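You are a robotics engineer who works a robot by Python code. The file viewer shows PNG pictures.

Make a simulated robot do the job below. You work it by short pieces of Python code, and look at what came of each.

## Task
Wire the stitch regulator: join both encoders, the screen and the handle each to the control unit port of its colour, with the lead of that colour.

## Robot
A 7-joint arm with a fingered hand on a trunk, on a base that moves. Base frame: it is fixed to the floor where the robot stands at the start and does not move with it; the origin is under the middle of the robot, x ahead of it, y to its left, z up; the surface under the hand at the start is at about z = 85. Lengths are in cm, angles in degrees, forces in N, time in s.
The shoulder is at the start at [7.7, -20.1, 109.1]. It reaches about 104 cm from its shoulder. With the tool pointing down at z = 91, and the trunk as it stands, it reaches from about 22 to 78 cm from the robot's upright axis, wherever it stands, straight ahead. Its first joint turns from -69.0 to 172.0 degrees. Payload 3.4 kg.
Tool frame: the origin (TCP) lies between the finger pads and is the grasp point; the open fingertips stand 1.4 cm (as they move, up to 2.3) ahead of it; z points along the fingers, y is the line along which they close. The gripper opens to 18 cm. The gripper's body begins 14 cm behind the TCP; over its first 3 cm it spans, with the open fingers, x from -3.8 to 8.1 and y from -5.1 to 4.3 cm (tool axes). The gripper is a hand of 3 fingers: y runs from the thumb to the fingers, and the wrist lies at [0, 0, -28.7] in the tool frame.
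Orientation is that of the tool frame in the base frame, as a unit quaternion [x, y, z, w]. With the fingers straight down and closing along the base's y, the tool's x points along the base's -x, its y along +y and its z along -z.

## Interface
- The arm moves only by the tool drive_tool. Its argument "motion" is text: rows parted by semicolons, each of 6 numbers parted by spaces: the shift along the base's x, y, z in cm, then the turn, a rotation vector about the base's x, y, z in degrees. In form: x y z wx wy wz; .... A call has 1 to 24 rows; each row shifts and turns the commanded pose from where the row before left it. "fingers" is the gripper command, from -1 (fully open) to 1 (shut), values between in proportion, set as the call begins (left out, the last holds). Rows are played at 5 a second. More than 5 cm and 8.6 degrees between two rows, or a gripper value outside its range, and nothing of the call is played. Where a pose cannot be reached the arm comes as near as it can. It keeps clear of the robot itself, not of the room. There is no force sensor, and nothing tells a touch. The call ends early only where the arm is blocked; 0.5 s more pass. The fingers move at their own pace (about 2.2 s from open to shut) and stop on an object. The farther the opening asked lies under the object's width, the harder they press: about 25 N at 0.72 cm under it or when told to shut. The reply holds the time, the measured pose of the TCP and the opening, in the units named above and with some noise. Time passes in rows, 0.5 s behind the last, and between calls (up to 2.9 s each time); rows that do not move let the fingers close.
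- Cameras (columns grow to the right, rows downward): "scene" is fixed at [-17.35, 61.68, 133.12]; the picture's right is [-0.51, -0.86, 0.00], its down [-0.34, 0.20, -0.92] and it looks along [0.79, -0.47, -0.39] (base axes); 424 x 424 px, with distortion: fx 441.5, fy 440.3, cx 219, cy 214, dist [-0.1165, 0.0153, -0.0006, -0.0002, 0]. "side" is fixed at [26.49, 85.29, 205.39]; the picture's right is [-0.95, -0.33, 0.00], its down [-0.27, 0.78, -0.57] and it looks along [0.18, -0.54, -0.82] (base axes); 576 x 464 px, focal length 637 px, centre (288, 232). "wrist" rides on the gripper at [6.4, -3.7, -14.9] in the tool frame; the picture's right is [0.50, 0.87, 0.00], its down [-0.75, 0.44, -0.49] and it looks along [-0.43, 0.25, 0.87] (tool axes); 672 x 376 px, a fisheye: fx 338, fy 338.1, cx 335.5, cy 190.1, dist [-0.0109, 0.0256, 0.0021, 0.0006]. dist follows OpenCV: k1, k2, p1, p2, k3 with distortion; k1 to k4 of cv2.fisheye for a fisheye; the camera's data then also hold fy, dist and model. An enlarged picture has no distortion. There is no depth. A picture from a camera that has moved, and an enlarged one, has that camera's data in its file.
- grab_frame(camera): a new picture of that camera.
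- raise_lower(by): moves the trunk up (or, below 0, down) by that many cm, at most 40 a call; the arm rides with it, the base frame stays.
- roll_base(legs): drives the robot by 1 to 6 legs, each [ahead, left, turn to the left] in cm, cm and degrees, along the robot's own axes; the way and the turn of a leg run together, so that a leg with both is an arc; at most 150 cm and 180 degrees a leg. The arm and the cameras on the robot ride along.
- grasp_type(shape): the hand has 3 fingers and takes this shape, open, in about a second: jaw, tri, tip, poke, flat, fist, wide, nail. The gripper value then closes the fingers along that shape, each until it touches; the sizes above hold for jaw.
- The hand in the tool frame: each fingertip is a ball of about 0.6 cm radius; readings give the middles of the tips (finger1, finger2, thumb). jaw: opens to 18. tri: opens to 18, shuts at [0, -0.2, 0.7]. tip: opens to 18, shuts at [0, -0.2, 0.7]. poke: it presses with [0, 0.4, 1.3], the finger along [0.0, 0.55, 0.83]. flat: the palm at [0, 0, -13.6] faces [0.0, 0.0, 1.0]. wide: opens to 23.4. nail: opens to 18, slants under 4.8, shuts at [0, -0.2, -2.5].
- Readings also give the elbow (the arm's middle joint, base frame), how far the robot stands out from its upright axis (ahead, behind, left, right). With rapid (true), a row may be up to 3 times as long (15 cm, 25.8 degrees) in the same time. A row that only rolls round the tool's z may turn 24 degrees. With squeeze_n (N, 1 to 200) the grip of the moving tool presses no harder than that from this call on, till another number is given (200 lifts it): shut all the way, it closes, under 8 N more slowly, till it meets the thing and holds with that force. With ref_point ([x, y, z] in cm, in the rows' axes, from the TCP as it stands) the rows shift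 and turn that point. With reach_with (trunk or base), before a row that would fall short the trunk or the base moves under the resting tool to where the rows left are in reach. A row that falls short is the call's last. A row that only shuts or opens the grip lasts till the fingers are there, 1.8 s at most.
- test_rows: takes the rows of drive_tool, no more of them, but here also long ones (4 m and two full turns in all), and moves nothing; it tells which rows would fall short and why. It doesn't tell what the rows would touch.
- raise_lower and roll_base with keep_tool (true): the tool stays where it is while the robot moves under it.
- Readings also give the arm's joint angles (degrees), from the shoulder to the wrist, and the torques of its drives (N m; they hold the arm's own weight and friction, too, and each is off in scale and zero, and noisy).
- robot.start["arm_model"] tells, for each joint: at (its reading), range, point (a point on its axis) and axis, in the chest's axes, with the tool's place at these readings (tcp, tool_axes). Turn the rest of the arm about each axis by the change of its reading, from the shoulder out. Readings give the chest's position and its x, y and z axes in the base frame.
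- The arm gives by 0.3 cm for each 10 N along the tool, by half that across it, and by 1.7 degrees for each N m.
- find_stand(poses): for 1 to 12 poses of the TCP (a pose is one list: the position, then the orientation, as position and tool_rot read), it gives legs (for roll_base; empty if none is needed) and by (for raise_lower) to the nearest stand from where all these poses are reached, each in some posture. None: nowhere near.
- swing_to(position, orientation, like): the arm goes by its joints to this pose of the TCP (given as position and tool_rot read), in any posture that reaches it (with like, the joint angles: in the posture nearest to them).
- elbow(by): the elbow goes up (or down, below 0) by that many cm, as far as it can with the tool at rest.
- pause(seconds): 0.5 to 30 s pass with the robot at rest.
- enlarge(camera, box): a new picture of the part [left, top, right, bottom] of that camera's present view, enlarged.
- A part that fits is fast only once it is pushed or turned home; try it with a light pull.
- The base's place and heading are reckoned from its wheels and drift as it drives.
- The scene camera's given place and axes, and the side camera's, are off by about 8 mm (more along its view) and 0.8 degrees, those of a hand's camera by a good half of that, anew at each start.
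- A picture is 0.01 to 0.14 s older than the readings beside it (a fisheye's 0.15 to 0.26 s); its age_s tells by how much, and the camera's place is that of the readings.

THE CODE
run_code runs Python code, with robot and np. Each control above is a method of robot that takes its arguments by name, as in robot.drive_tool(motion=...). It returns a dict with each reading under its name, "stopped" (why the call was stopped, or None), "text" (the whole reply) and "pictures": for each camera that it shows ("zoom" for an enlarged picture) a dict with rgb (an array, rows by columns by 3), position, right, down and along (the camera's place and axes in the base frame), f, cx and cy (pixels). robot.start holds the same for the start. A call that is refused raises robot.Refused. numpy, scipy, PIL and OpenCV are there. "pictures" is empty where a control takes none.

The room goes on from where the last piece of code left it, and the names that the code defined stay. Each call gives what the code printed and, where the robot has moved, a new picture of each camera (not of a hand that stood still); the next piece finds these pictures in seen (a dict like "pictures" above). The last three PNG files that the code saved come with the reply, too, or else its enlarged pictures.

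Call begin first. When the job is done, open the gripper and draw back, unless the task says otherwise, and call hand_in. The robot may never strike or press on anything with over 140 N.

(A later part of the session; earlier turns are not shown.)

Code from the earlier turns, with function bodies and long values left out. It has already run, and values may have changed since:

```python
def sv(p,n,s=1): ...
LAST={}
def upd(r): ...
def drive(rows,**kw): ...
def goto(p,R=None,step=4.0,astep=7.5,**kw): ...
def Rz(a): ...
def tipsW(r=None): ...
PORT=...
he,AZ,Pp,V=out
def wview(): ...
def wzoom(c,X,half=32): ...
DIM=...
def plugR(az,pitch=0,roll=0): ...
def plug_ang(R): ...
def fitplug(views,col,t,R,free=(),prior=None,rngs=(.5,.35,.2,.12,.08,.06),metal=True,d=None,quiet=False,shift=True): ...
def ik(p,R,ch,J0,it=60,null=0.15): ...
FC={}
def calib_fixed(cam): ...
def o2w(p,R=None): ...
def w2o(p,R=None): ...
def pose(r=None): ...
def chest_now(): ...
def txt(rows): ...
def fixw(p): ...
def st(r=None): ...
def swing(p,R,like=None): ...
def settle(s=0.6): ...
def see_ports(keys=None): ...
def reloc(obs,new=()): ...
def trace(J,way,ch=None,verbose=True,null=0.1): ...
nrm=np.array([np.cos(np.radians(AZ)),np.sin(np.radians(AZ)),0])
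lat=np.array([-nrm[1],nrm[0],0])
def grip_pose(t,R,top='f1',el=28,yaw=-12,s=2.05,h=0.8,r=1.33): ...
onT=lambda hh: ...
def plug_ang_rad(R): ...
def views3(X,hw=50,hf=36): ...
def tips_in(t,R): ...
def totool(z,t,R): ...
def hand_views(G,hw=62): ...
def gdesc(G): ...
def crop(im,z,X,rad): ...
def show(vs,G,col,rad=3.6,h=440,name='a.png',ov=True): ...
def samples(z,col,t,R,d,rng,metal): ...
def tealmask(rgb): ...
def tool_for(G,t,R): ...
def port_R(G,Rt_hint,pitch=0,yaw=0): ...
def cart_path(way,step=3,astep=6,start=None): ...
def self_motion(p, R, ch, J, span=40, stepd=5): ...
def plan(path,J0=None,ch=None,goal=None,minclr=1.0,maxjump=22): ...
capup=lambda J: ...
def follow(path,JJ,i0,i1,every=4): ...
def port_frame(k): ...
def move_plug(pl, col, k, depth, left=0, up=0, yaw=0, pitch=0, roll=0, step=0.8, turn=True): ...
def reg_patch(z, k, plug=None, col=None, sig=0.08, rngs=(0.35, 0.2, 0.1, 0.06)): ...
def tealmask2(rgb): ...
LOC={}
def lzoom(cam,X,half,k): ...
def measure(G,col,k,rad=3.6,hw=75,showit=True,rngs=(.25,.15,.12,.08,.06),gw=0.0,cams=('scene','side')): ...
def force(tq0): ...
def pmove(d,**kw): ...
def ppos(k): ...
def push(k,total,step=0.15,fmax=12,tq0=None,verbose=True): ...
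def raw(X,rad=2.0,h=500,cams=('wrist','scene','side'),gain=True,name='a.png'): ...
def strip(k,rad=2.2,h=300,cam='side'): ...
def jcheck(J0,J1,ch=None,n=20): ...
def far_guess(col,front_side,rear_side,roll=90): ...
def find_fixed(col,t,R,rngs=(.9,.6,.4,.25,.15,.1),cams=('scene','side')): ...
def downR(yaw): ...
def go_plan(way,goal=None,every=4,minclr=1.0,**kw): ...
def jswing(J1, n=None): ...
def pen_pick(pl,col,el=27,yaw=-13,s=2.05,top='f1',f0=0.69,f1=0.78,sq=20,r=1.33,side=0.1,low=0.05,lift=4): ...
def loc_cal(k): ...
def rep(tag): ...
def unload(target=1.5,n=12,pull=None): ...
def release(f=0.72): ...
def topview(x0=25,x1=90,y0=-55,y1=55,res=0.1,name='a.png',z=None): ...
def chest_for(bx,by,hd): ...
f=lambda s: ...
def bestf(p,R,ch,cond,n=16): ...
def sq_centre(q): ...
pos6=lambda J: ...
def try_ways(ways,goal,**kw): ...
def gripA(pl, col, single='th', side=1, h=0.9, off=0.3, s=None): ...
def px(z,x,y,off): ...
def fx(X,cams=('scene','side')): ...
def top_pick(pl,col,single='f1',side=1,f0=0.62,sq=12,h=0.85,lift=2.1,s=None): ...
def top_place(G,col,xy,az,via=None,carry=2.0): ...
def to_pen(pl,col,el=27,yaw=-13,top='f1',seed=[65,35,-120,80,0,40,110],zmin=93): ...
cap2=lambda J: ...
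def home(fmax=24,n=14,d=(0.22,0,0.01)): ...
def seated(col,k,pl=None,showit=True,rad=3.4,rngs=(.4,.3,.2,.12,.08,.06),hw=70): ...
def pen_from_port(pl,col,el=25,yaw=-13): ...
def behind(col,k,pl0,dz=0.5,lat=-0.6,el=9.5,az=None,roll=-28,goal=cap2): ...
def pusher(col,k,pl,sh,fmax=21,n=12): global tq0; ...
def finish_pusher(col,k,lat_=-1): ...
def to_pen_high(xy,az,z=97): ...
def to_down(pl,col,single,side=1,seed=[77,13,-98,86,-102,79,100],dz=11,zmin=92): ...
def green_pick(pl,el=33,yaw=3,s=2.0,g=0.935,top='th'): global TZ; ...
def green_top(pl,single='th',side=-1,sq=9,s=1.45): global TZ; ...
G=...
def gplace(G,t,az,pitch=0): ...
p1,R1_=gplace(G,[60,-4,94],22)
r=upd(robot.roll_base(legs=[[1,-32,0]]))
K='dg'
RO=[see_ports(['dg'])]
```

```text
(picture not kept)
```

```python
st()
import inspect
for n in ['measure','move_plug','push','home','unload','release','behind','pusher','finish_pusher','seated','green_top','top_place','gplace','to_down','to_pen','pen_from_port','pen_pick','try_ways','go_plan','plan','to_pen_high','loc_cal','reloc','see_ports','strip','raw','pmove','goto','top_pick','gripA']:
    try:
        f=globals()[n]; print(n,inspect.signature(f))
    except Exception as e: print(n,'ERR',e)
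print(G)
print(LOC)
```

```text
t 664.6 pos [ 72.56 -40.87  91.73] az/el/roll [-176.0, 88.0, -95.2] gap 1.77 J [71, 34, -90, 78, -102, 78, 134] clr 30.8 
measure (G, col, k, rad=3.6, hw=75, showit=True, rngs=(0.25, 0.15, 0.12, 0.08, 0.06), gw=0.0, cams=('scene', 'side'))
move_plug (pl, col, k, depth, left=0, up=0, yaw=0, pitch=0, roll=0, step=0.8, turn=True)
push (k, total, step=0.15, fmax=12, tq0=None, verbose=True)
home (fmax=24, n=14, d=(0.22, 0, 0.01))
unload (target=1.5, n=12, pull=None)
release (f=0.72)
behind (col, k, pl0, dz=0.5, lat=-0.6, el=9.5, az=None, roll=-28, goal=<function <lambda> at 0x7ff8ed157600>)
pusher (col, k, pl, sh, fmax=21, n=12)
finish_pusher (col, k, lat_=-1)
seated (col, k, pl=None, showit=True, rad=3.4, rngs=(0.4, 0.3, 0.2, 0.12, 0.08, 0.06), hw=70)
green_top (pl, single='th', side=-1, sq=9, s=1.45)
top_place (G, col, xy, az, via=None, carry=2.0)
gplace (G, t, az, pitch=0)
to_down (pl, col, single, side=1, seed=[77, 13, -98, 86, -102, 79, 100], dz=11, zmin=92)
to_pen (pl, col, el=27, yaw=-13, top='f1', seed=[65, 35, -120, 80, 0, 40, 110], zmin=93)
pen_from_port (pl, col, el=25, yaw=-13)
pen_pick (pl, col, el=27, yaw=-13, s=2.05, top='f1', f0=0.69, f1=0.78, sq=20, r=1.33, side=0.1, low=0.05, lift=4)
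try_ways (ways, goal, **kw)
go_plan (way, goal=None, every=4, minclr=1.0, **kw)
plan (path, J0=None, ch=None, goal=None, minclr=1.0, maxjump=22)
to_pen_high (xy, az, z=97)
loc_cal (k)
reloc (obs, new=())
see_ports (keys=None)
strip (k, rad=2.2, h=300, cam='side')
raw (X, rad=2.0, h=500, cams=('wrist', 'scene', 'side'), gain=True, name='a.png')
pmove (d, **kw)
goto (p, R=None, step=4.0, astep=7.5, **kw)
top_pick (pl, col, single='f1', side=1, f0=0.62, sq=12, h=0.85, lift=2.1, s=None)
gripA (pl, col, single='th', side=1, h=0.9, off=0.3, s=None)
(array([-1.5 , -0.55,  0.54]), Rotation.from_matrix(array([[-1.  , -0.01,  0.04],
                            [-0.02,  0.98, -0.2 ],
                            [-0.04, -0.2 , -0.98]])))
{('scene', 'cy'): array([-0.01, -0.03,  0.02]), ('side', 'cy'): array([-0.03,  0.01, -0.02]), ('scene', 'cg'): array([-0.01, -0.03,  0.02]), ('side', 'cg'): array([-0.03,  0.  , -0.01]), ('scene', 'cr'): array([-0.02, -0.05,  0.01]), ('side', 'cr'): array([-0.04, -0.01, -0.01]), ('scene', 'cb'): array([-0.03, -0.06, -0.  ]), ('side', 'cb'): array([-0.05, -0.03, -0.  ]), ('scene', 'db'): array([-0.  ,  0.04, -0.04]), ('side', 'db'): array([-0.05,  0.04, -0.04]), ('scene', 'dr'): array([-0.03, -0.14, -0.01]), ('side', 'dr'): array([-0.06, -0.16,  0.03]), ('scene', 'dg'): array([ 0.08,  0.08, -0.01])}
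at 665 s; pictures: none, as the robot has not moved
```

```python
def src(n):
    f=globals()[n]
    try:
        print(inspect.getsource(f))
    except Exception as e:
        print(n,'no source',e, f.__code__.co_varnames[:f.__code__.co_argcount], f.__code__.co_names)
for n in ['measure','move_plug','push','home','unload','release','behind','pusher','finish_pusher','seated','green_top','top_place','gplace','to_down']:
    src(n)
robot.grab_frame(camera='wrist');robot.grab_frame(camera='scene');robot.grab_frame(camera='side')
```

```text
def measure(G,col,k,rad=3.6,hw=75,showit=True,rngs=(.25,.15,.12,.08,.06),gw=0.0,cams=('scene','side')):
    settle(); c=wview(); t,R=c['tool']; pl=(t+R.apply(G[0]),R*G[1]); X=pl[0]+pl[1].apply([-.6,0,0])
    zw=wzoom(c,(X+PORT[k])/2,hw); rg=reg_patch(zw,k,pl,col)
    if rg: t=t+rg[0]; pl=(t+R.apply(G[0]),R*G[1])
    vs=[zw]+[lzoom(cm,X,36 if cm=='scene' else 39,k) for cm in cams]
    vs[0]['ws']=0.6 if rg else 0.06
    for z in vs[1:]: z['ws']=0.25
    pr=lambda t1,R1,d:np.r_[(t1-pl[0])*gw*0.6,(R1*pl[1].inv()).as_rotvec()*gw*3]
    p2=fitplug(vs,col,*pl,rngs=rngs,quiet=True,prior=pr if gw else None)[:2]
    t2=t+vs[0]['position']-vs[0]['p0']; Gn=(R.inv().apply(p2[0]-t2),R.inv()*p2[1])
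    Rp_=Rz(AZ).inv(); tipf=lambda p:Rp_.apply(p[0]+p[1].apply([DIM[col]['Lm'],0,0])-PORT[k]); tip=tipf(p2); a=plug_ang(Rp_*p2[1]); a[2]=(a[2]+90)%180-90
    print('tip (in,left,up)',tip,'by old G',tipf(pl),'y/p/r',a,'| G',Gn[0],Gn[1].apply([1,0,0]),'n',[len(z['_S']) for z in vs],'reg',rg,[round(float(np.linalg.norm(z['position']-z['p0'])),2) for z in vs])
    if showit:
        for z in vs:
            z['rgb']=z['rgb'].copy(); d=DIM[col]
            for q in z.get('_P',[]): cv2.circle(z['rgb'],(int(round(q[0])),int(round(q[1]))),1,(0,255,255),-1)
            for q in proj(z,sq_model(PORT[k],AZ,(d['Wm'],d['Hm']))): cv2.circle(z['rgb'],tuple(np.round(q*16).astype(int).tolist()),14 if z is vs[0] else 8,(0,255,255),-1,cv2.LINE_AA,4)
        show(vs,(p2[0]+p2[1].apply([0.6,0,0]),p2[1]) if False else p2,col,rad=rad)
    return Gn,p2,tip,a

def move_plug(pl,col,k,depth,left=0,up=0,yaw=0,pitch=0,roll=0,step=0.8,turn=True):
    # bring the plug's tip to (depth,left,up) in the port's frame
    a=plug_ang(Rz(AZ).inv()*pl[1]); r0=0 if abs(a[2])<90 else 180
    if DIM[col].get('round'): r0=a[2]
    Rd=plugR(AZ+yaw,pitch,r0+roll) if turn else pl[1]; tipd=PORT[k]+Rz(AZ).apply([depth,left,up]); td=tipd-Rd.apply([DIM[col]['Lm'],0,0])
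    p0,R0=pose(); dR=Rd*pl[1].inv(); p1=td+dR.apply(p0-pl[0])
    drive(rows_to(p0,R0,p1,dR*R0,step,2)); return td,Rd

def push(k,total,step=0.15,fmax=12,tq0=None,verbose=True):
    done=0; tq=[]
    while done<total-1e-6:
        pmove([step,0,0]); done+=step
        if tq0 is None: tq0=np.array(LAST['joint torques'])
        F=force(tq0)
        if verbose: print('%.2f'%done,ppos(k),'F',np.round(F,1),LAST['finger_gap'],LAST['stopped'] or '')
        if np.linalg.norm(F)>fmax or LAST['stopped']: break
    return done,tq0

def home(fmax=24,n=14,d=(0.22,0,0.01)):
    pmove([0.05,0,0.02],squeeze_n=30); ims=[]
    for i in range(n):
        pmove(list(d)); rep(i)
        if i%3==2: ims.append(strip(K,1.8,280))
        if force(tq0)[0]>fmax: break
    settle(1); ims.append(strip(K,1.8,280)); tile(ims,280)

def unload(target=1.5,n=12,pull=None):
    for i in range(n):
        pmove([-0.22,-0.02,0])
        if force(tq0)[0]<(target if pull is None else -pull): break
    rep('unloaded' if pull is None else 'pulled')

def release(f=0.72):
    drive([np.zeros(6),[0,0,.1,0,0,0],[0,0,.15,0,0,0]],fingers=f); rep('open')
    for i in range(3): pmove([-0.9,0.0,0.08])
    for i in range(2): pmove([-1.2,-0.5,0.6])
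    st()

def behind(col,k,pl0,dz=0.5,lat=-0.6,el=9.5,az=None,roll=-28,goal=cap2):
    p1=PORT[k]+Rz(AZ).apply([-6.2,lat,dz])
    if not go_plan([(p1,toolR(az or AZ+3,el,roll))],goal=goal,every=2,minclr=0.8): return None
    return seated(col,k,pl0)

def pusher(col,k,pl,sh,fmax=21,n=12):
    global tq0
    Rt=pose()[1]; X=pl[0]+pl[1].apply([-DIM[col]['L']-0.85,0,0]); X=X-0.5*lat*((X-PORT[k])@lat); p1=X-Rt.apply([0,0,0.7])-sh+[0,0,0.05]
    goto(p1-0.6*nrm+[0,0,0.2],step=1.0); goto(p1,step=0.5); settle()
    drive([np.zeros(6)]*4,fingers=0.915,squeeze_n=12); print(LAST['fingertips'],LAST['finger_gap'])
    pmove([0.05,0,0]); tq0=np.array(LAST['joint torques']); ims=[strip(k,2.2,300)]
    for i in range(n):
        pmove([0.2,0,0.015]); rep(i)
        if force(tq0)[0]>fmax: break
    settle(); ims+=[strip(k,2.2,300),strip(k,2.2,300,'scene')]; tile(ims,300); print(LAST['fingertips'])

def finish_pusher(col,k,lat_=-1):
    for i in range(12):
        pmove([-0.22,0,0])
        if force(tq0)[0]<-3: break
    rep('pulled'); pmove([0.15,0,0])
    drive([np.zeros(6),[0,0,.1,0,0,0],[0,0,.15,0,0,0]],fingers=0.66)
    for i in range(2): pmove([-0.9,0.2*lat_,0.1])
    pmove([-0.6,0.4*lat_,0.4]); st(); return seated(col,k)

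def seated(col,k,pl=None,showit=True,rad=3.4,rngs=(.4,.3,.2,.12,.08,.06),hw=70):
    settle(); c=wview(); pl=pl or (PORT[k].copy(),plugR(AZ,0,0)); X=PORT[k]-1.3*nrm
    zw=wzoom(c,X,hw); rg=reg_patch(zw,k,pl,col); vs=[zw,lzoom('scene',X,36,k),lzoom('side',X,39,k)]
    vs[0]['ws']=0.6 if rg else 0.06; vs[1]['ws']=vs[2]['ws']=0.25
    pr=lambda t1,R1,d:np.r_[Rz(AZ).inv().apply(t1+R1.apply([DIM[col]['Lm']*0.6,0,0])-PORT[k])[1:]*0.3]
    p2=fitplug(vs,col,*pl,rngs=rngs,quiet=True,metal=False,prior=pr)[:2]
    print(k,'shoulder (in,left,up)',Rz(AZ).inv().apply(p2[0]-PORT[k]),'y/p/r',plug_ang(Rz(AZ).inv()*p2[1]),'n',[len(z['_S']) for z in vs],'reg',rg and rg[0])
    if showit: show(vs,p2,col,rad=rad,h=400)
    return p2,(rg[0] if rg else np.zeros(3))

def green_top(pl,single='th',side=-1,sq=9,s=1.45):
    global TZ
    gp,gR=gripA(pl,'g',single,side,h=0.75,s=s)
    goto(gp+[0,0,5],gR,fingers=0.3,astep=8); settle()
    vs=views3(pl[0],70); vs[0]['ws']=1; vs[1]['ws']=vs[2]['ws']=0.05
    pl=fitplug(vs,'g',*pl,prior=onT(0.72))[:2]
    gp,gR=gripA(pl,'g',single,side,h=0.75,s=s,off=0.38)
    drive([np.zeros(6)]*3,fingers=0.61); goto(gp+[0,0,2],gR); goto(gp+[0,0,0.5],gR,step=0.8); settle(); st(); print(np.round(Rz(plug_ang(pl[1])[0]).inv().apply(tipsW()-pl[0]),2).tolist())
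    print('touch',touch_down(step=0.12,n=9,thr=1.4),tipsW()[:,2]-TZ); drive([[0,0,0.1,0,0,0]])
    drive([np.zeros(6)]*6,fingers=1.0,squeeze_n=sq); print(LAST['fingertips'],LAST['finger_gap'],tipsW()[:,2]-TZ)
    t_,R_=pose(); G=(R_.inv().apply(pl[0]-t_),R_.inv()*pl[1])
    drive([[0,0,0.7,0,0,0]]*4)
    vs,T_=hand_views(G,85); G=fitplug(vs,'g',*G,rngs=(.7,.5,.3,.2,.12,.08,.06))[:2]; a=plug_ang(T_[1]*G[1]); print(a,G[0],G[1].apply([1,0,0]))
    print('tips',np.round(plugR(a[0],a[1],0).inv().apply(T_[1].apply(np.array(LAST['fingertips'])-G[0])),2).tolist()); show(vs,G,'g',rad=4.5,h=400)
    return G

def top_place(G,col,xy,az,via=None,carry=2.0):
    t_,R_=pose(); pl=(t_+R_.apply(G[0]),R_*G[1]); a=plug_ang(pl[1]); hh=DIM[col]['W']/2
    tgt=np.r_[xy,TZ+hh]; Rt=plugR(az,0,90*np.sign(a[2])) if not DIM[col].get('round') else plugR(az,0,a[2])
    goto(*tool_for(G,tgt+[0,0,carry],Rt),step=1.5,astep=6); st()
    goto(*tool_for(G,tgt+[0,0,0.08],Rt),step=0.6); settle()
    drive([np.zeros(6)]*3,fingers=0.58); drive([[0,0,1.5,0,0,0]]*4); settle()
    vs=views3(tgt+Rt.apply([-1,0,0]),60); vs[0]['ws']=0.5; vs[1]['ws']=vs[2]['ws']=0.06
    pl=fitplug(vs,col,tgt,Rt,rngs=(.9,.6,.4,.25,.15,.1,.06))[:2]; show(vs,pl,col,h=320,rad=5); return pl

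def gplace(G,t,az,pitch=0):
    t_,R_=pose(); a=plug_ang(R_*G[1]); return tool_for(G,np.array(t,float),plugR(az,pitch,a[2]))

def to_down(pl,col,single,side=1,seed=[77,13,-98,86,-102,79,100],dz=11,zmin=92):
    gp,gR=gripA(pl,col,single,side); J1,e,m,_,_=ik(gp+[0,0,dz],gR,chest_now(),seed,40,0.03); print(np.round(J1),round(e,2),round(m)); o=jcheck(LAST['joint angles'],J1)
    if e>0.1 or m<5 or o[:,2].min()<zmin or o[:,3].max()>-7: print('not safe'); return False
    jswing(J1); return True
at 665 s; pictures: none, as the robot has not moved
```

```python
t_,R_=pose(); pl=(t_+R_.apply(G[0]),R_*G[1]); print(pl[0],plug_ang(pl[1]),DIM['g'],PORT['dg'])
print(np.round(Rz(AZ).inv().apply(tipsW()-PORT['dg']),2))
K='dg'
move_plug(pl,'g',K,-3.0,up=0.3,step=1.5); st()
G,pl,tip,ang=measure(G,'g',K,rad=5,rngs=(.45,.3,.2,.12,.08,.06))
print(np.round(Rz(AZ).inv().apply(tipsW()-PORT['dg']),2))
```

```text
[ 74.12 -41.18  91.14] [ 8.3  0.1 11.5] {'L': 2.8, 'W': 1.38, 'H': 1.38, 'rr': 0.05, 'Lr': 1.0, 'r1': 0.425, 'r2': 0.3, 'Lm': 2.95, 'Wm': 0.62, 'Hm': 0.62, 'ch': 0.18, 'round': True} [ 84.09 -40.75  89.45]
[[-12.     2.12   1.87]
 [-10.97   2.15   1.78]
 [-11.45   0.02   1.51]]
t 666.3 pos [ 76.65 -41.28  90.25] az/el/roll [-178.7, 87.7, -98.0] gap 1.77 J [71, 31, -89, 67, -101, 77, 126] clr 29.4 
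tip (in,left,up) [-3.    0.14  0.13] by old G [-2.94  0.05  0.15] y/p/r [ 1.8 -1.5 -5.8] | G [-1.45 -0.54  0.48] [-1.    0.01 -0.01] n [74, 30, 39] reg (array([ 0.08, -0.03, -0.07]), [24, 24, 24, 24], 0.002) [0.02, 0.07, 0.1]
[[-8.04  1.16  0.38]
 [-7.    1.19  0.28]
 [-7.48 -0.94  0.01]]
at 667 s; pictures: scene, wrist, side, a.png
```

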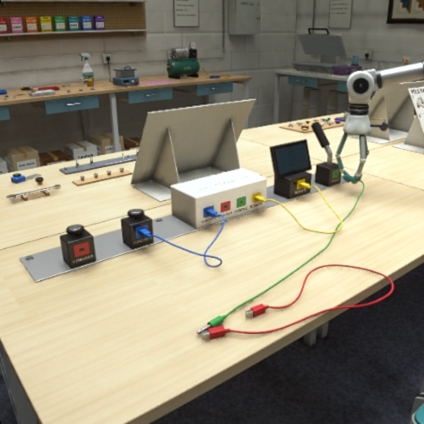

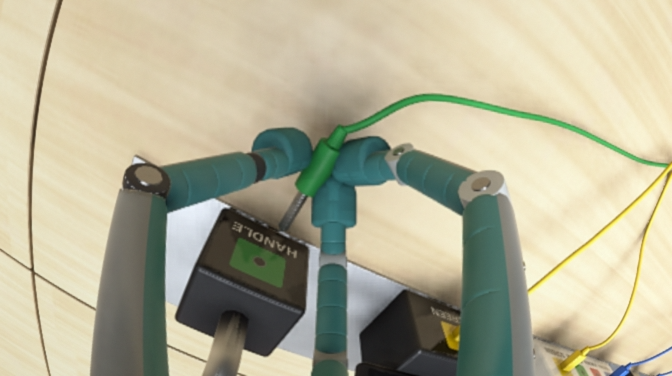

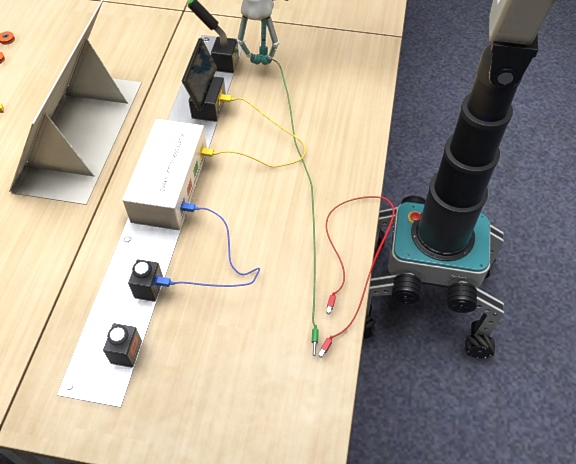

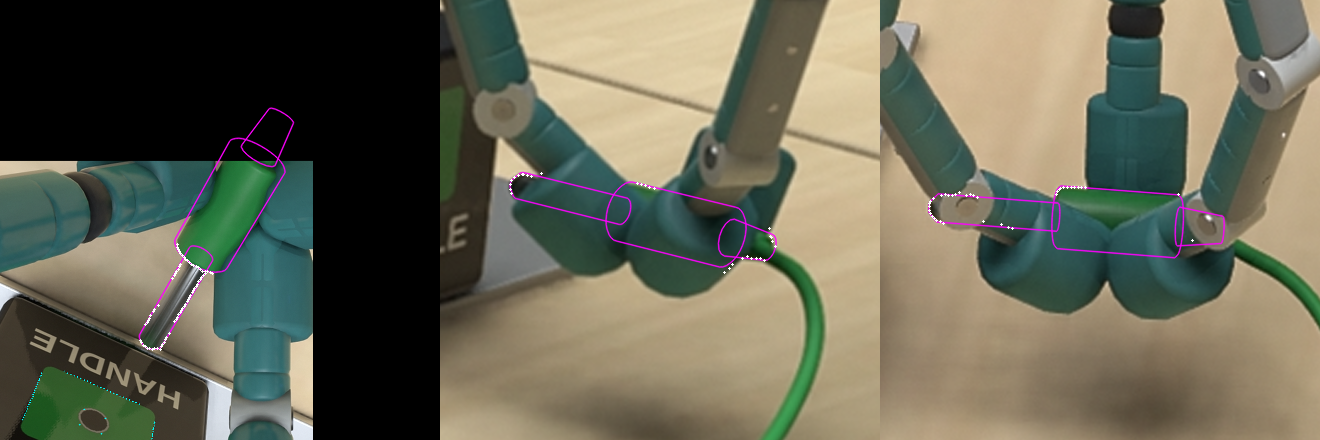

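```python
move_plug(pl,'g',K,-0.8,pitch=-0.5,step=0.8); st()
G,pl,tip,ang=measure(G,'g',K,rad=3.5,gw=0.3,hw=70)
print(np.round(Rz(AZ).inv().apply(tipsW()-PORT['dg']),2))
```

```text
t 668.3 pos [ 78.87 -41.07  90.01] az/el/roll [162.4, 88.7, -114.8] gap 1.77 J [71, 29, -88, 62, -101, 76, 125] clr 29.2 
tip (in,left,up) [-0.71  0.03  0.01] by old G [-0.75  0.01  0.09] y/p/r [-0.7 -0.4 -5.6] | G [-1.5  -0.48  0.56] [-1.    0.   -0.01] n [118, 23, 28] reg (array([ 0.01,  0.03, -0.  ]), [24, 24, 12, 24], 0.002) [0.01, 0.04, 0.06]
[[-5.75  1.08  0.18]
 [-4.72  1.07  0.11]
 [-5.26 -1.04 -0.18]]
at 669 s; pictures: scene, wrist, side, a.png
```

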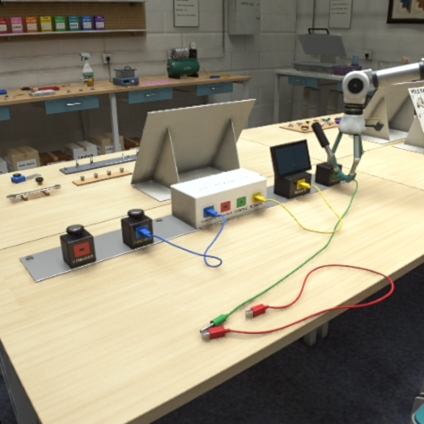

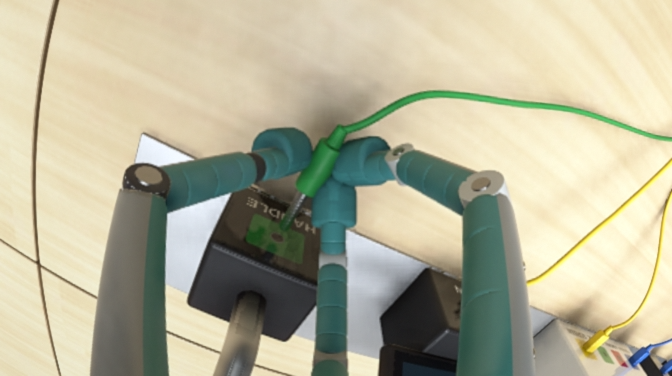

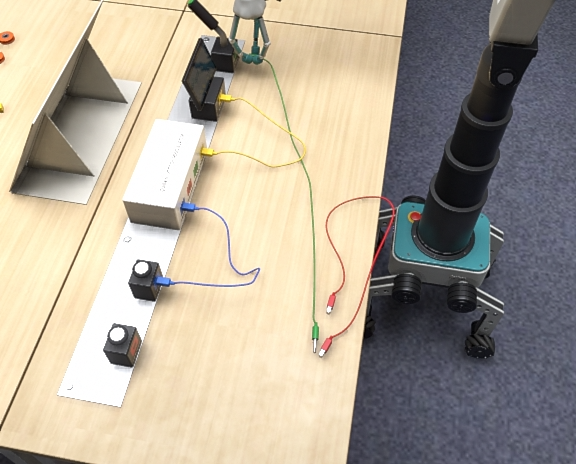

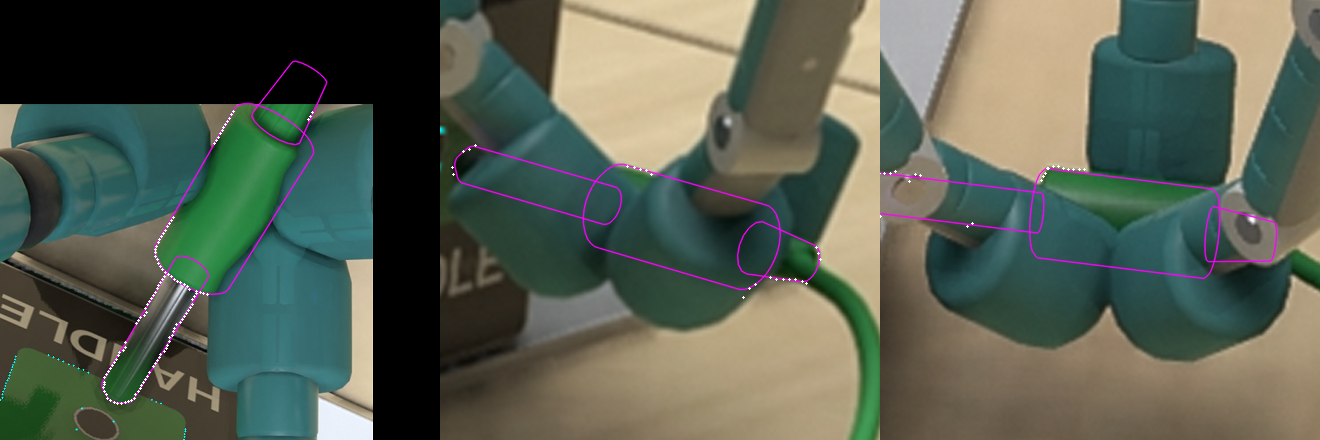

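```python
move_plug(pl,'g',K,-0.35,turn=False); settle()
done,tq0=push(K,1.5,step=0.15,fmax=5)
raw(PORT[K]-1.5*nrm+[0,0,1],rad=4.5,h=440)
```

```text
0.15 [-4.72  0.48  0.62] F [0. 0. 0.] 1.78 
0.30 [-4.5   0.42  0.55] F [ 0.2  0.2 -0.5] 1.78 
0.45 [-4.41  0.46  0.54] F [ 0.1 -0.1  0.1] 1.78 
0.60 [-4.19  0.47  0.64] F [ 0.1 -0.   0.1] 1.78 
0.75 [-4.09  0.5   0.59] F [ 0.4  0.1 -0.9] 1.78 
0.90 [-3.99  0.51  0.47] F [ 0.4  0.1 -0.8] 1.74 
1.05 [-3.87  0.52  0.52] F [ 0.7  0.1 -0.2] 1.73 
1.20 [-3.78  0.48  0.6 ] F [ 3.1  0.3 -1.6] 1.71 
1.35 [-3.75  0.48  0.61] F [ 5.1  0.7 -1.6] 1.69
at 680 s; pictures: scene, wrist, side, a.png
```

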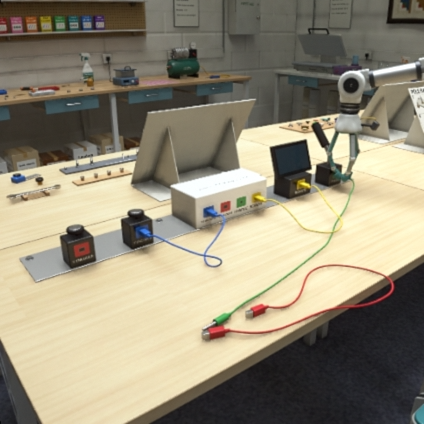

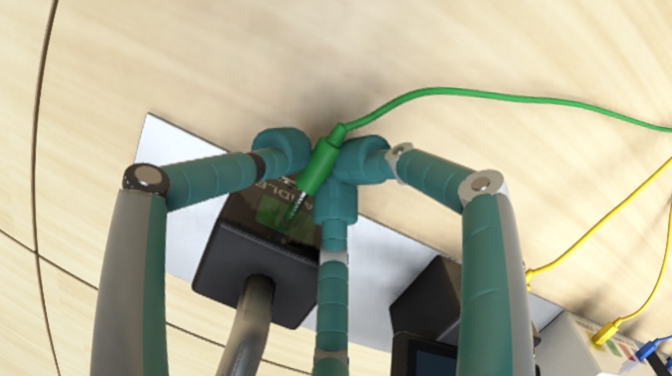

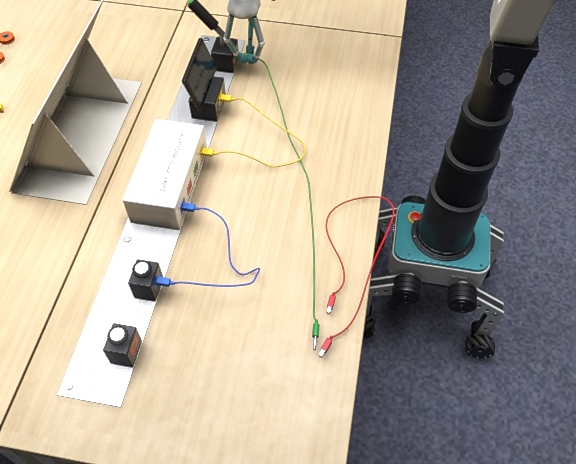

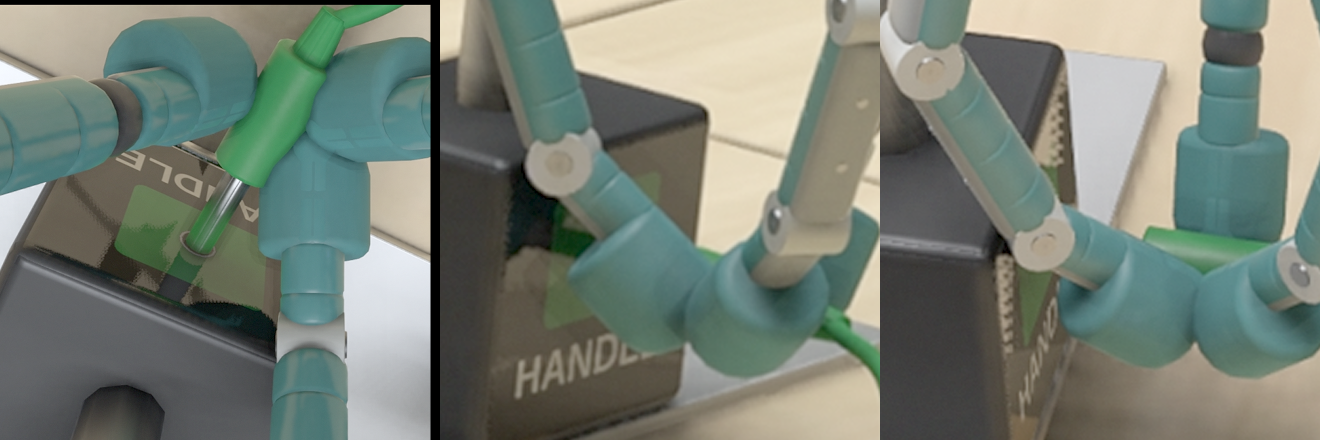

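```python
pmove([-0.2,0,0]); rep('back')
T=tipsW(); piv=(T[2]+(T[0]+T[1])/2)/2; ax=(T[0]+T[1])/2-T[2]; ax/=np.linalg.norm(ax); print(Rz(AZ).inv().apply(piv-PORT[K]),Rz(AZ).inv().apply(ax))
from scipy.spatial.transform import Rotation as Rot
p0,R0=pose(); J=np.array(LAST['joint angles'])
for th in [0,10,20,30,40]:
    dR=Rot.from_rotvec(-np.radians(th)*ax); p1=piv+dR.apply(p0-piv)+nrm*th/20; R1t=dR*R0
    J,e,m,_,_=ik(p1,R1t,chest_now(),J,40,0.03); print(th,np.round(R1t.apply([0,0,1]),2),np.round(J),round(e,2),round(m))
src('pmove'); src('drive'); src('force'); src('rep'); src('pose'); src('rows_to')
```

```text
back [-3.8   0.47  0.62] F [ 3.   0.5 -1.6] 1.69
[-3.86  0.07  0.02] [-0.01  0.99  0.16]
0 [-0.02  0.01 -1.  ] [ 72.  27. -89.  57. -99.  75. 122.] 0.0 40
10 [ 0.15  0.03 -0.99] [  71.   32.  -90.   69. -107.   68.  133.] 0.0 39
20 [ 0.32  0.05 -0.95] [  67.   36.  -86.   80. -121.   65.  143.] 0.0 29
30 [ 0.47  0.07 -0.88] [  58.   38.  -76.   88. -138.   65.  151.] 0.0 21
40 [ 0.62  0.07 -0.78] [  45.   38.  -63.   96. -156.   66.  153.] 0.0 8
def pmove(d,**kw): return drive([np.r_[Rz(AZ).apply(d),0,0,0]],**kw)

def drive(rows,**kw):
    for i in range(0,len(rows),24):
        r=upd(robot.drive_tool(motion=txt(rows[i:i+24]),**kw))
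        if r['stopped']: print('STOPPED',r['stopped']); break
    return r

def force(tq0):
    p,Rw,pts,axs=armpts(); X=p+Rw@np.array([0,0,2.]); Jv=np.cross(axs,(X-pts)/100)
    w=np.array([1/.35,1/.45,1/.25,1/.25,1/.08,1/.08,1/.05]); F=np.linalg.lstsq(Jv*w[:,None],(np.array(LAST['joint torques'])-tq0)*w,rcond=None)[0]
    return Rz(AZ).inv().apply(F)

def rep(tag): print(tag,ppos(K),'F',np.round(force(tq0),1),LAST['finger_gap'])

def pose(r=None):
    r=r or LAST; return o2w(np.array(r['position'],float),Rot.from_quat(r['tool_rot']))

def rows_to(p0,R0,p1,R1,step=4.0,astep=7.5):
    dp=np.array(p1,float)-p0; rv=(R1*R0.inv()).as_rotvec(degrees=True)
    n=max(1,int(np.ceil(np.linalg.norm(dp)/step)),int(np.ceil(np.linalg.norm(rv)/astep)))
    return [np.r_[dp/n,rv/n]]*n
at 681 s; pictures: scene, wrist, side
```

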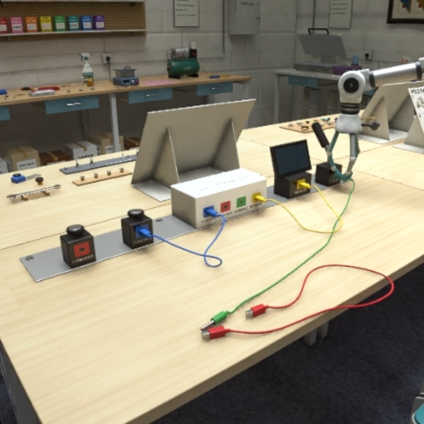

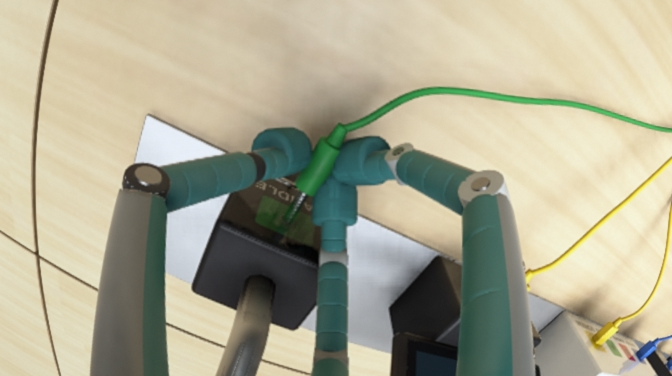

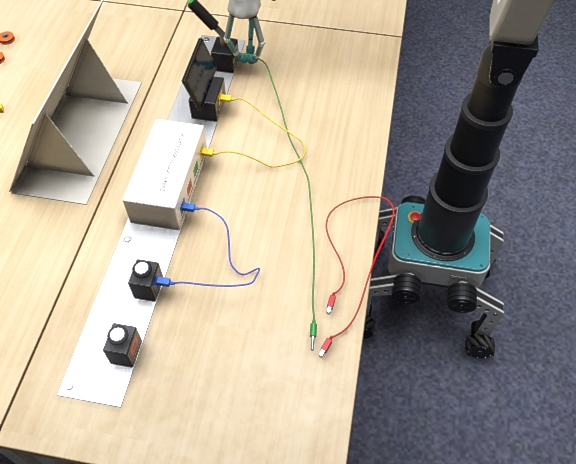

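```python
def tiltback(dth,adv,n=2,**kw):
    T=tipsW(); piv=(T[2]+(T[0]+T[1])/2)/2; ax=(T[0]+T[1])/2-T[2]; ax-=nrm*(ax@nrm); ax/=np.linalg.norm(ax)
    if ax@lat<0: ax=-ax
    p0,R0=pose(); dR=Rot.from_rotvec(-np.radians(dth)*ax); p1=piv+dR.apply(p0-piv)+nrm*adv
    drive([np.r_[(p1-p0)/n,-dth*ax/n]]*n,**kw)
    T=tipsW(); piv=(T[2]+(T[0]+T[1])/2)/2
    print('tilt %.1f'%np.degrees(np.arcsin(pose()[1].apply([0,0,1])@nrm)),'piv',np.round(Rz(AZ).inv().apply(piv-PORT[K]),2),'F',np.round(force(tq0),1),LAST['finger_gap'])
drive([np.zeros(6)]*2,fingers=1.0,squeeze_n=3); print(LAST['finger_gap'])
for i in range(3): tiltback(3,0.08)
settle(); raw(PORT[K]-1.5*nrm+[0,0,1],rad=4.5,h=440)
```

```text
1.71
tilt 1.6 piv [-3.8   0.03  0.05] F [ 2.9  0.1 -1.1] 1.69
tilt 4.5 piv [-3.66  0.03 -0.04] F [ 2.   0.4 -2. ] 1.6
tilt 7.6 piv [-3.63  0.07  0.01] F [ 2.   1.  -1.9] 1.59
at 687 s; pictures: scene, wrist, side, a.png
```

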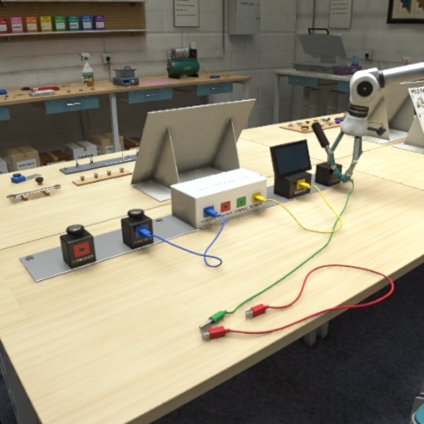

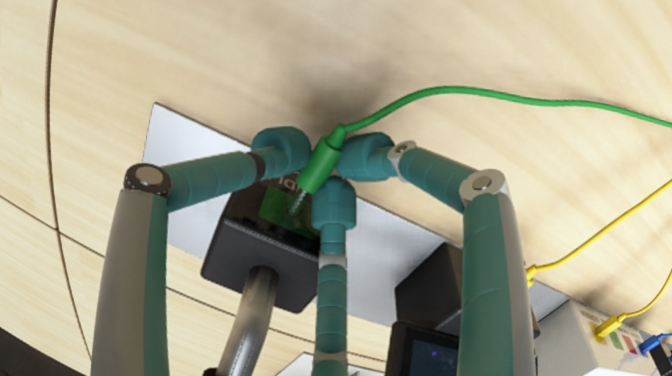

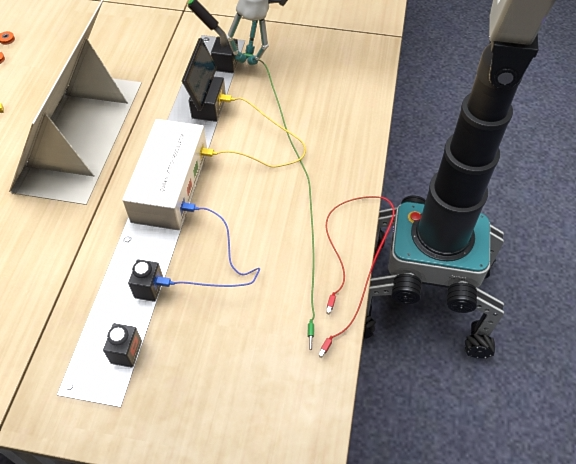

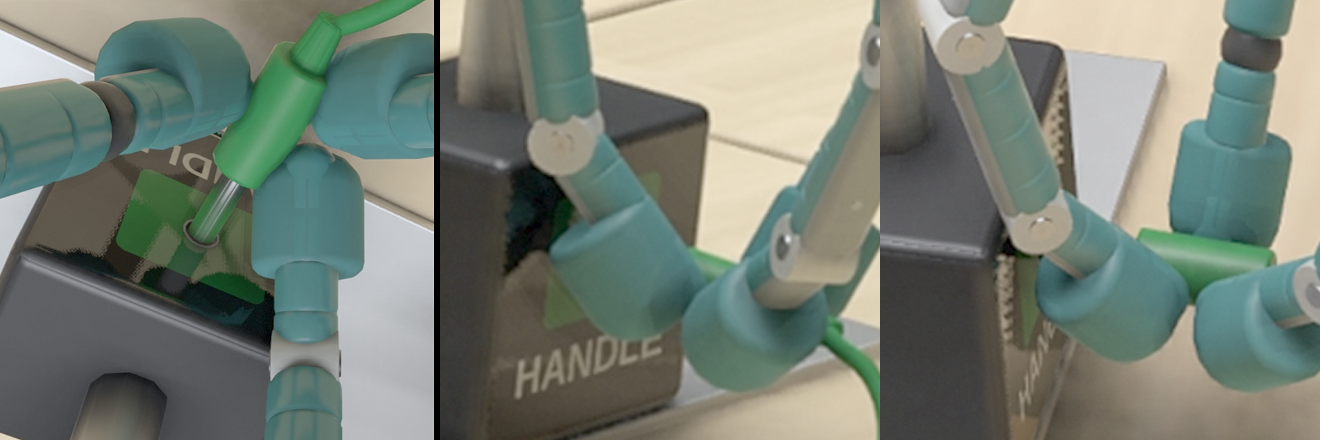

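```python
print(LAST['fingertips'],LAST['finger_gap']); print(np.round(Rz(AZ).inv().apply(tipsW()-PORT[K]),2))
pl0=(PORT[K]-2.05*nrm,plugR(AZ,0,0))
c=wview(); zw=wzoom(c,PORT[K]-2.5*nrm,70); vs=[zw,lzoom('scene',PORT[K]-2.5*nrm,36,K),lzoom('side',PORT[K]-2.5*nrm,39,K)]
vs[0]['ws']=0.3; vs[1]['ws']=vs[2]['ws']=0.25
pr=lambda t1,R1,d:np.r_[Rz(AZ).inv().apply(t1+R1.apply([2.3,0,0])-PORT[K])[1:]*1.0]
p2=fitplug(vs,'g',*pl0,rngs=(.4,.3,.2,.12,.08,.06),quiet=True,metal=False,prior=pr)[:2]
print(Rz(AZ).inv().apply(p2[0]-PORT[K]),plug_ang(Rz(AZ).inv()*p2[1])); show(vs,p2,'g',rad=4,h=440)
```

```text
[[0.72, 0.72, 0.63], [-0.67, 0.83, 0.65], [-0.01, -1.61, 0.7]] 1.6
[[-4.32  1.25 -0.04]
 [-2.94  1.33  0.12]
 [-3.63 -1.1  -0.05]]
[-2.15  0.03 -0.07] [-1.   2.4 -6.3]
at 687 s; pictures: a.png
```

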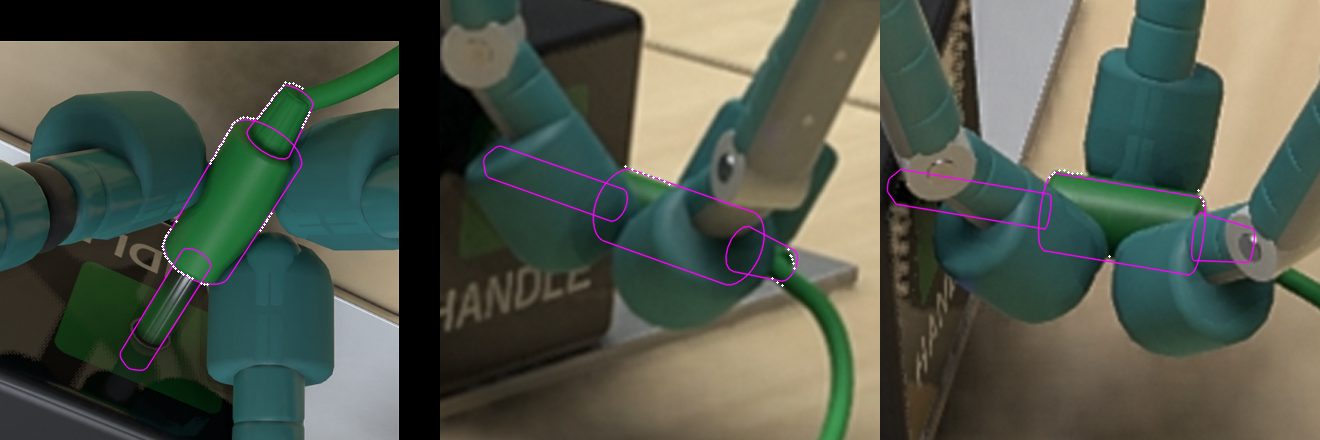

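```python
for i in range(4): tiltback(3.2,0.13)
def gfit(d0,k=None,showit=True,rngs=(.4,.3,.2,.12,.08,.06)):
    k=k or K; settle(); pl0=(PORT[k]+d0*nrm,plugR(AZ,0,0)); X=PORT[k]+(d0-0.6)*nrm
    c=wview(); vs=[wzoom(c,X,70),lzoom('scene',X,36,k),lzoom('side',X,39,k)]
    vs[0]['ws']=0.3; vs[1]['ws']=vs[2]['ws']=0.25
    pr=lambda t1,R1,d:np.r_[Rz(AZ).inv().apply(t1+R1.apply([-d0,0,0])-PORT[k])[1:]*1.0]
    p2=fitplug(vs,'g',*pl0,rngs=rngs,quiet=True,metal=False,prior=pr)[:2]
    print('shoulder',Rz(AZ).inv().apply(p2[0]-PORT[k]),plug_ang(Rz(AZ).inv()*p2[1]),'tips',np.round(Rz(AZ).inv().apply(tipsW()-PORT[k]),2).tolist())
    if showit: show(vs,p2,'g',rad=4,h=440)
    return p2
p2=gfit(-1.65)
```

```text
tilt 10.5 piv [-3.44  0.21  0.  ] F [ 3.3  1.  -2.1] 1.65
tilt 13.9 piv [-3.26  0.04 -0.06] F [ 3.6  0.7 -2.4] 1.75
tilt 17.1 piv [-3.17  0.05  0.03] F [ 4.6  1.3 -3.4] 1.74
tilt 20.2 piv [-3.02  0.13  0.14] F [ 4.6  1.1 -2.8] 1.74
shoulder [-1.97  0.05  0.  ] [-0.9  0.8 -4.1] tips [[-3.68, 1.38, -0.01], [-2.38, 1.35, 0.45], [-2.98, -1.08, 0.06]]
at 691 s; pictures: scene, wrist, side, a.png
```

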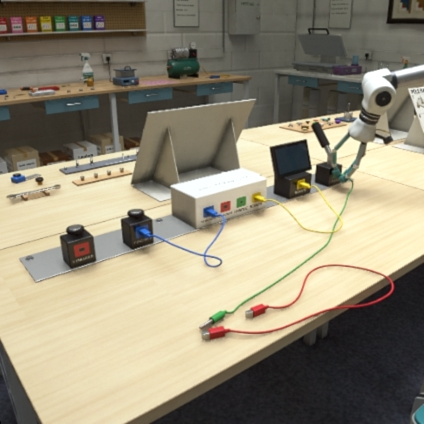

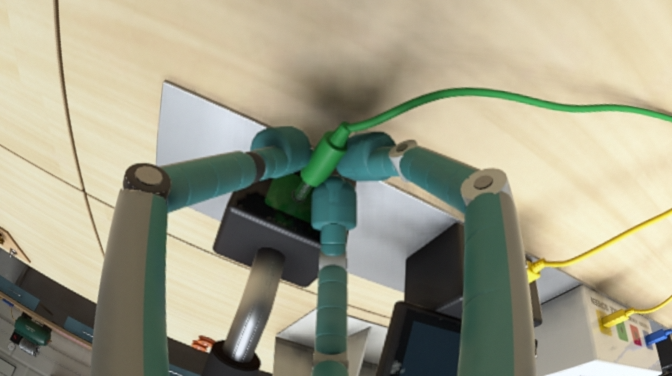

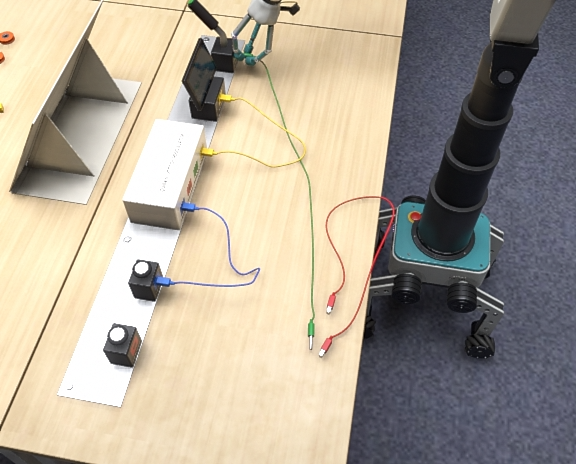

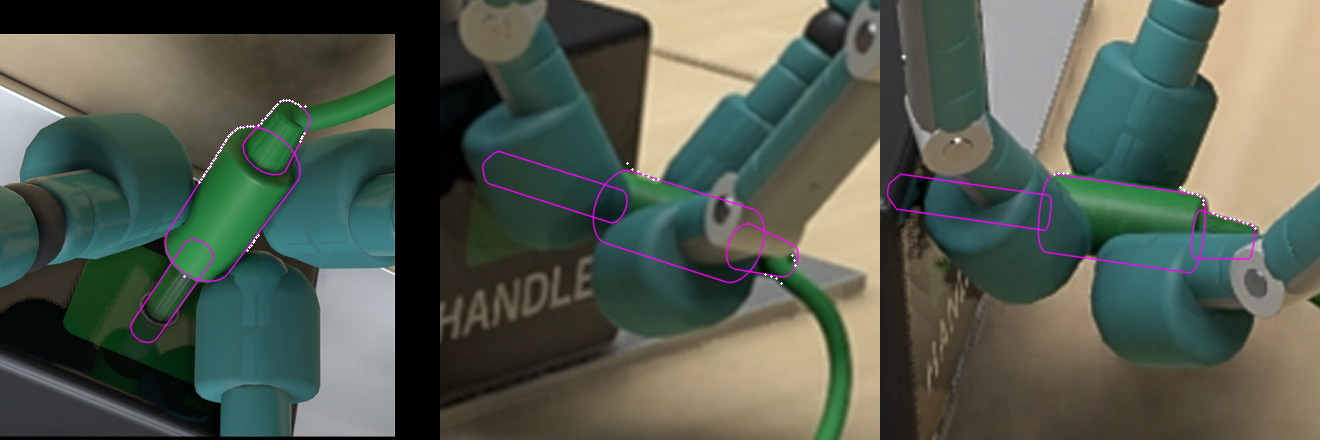

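```python
drive([np.zeros(6),np.r_[-0.15*nrm,0,0,0],np.r_[-0.25*nrm,0,0,0],np.r_[-0.3*nrm,0,0,0]],fingers=0.66); print(LAST['finger_gap'])
tiltback(6,-0.2); tiltback(6,-0.1)
p2=gfit(-1.97); st()
```

```text
2.93
tilt 26.5 piv [-3.77 -0.16 -0.14] F [ 2.1  1.1 -4.2] 2.93
tilt 32.3 piv [-3.86  0.03 -0.06] F [ 2.9  1.2 -4.4] 2.93
shoulder [-2.04  0.05  0.02] [-1.3  0.8 -0.6] tips [[-5.37, 1.65, -0.92], [-2.25, 1.47, 1.13], [-3.95, -1.55, -0.12]]
t 695.3 pos [ 79.78 -40.83  90.05] az/el/roll [8.0, 57.3, 92.8] gap 2.93 J [68, 40, -92, 95, -141, 61, 163] clr 23.2
at 695 s; pictures: scene, wrist, side, a.png
```

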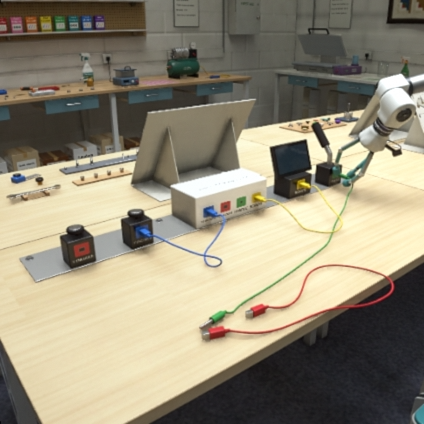

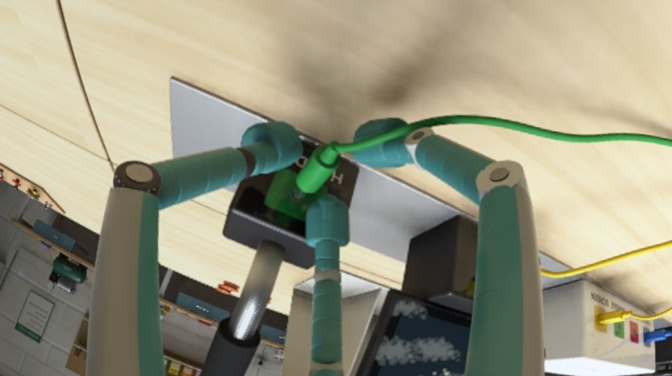

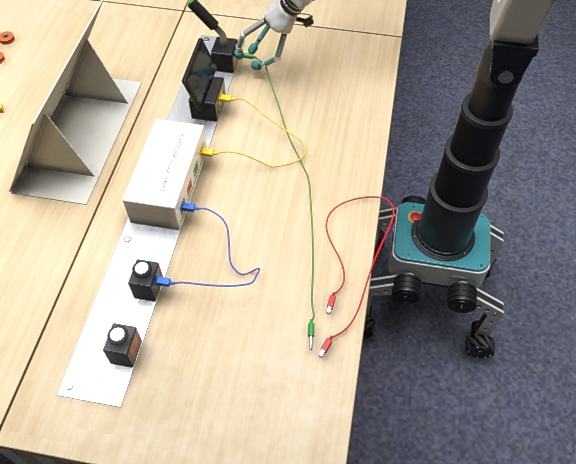

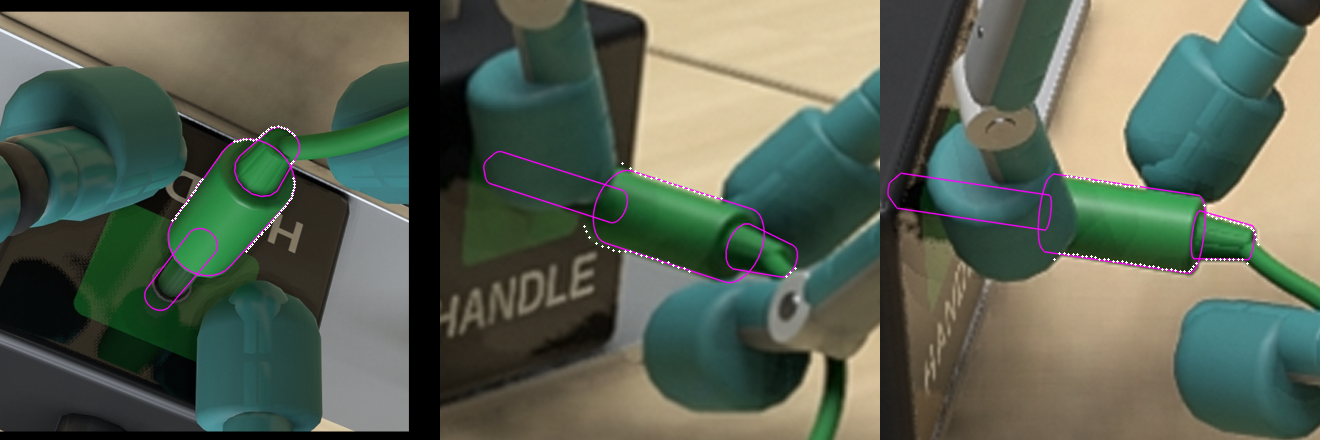

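```python
pmove([-0.12,0,0.1]); drive([np.zeros(6)]*4,fingers=0.78,squeeze_n=5); print(LAST['fingertips'])
drive([np.zeros(6)]*5,fingers=1.0,squeeze_n=22); print(LAST['fingertips'],LAST['finger_gap'],np.round(Rz(AZ).inv().apply(tipsW()-PORT[K]),2).tolist())
pmove([0.05,0,0]); tq0=np.array(LAST['joint torques'])
for i in range(6):
    pmove([0.2,0,0]); rep(i)
    if force(tq0)[0]>12: break
p2=gfit(-1.0)
```

```text
[[1.43, 0.96, 0.71], [-1.54, 0.72, 0.77], [0.18, -1.67, 0.78]]
[[0.51, 0.64, 0.6], [-0.3, 0.77, 0.55], [-0.07, -1.31, 0.7]] 1.22 [[-4.34, 1.19, -0.12], [-3.68, 1.28, 0.36], [-3.89, -0.78, 0.05]]
0 [-4.34  0.36  0.58] F [ 4.1  0.3 -0.3] 1.22
1 [-4.13  0.53  0.71] F [5.1 0.2 0.4] 1.22
2 [-4.08  0.49  0.59] F [6.9 0.  0.4] 1.22
3 [-3.72  0.38  0.55] F [ 3.9 -0.3  1.5] 1.22
4 [-3.64  0.45  0.51] F [5.1 0.2 0.7] 1.22
5 [-3.56  0.34  0.56] F [ 7.2 -0.1  0.4] 1.22
shoulder [-1.36  0.02  0.03] [-0.7 -2.   0.5] tips [[-3.76, 0.93, -0.27], [-2.98, 1.11, 0.27], [-3.19, -0.96, -0.03]]
at 703 s; pictures: scene, wrist, side, a.png
```

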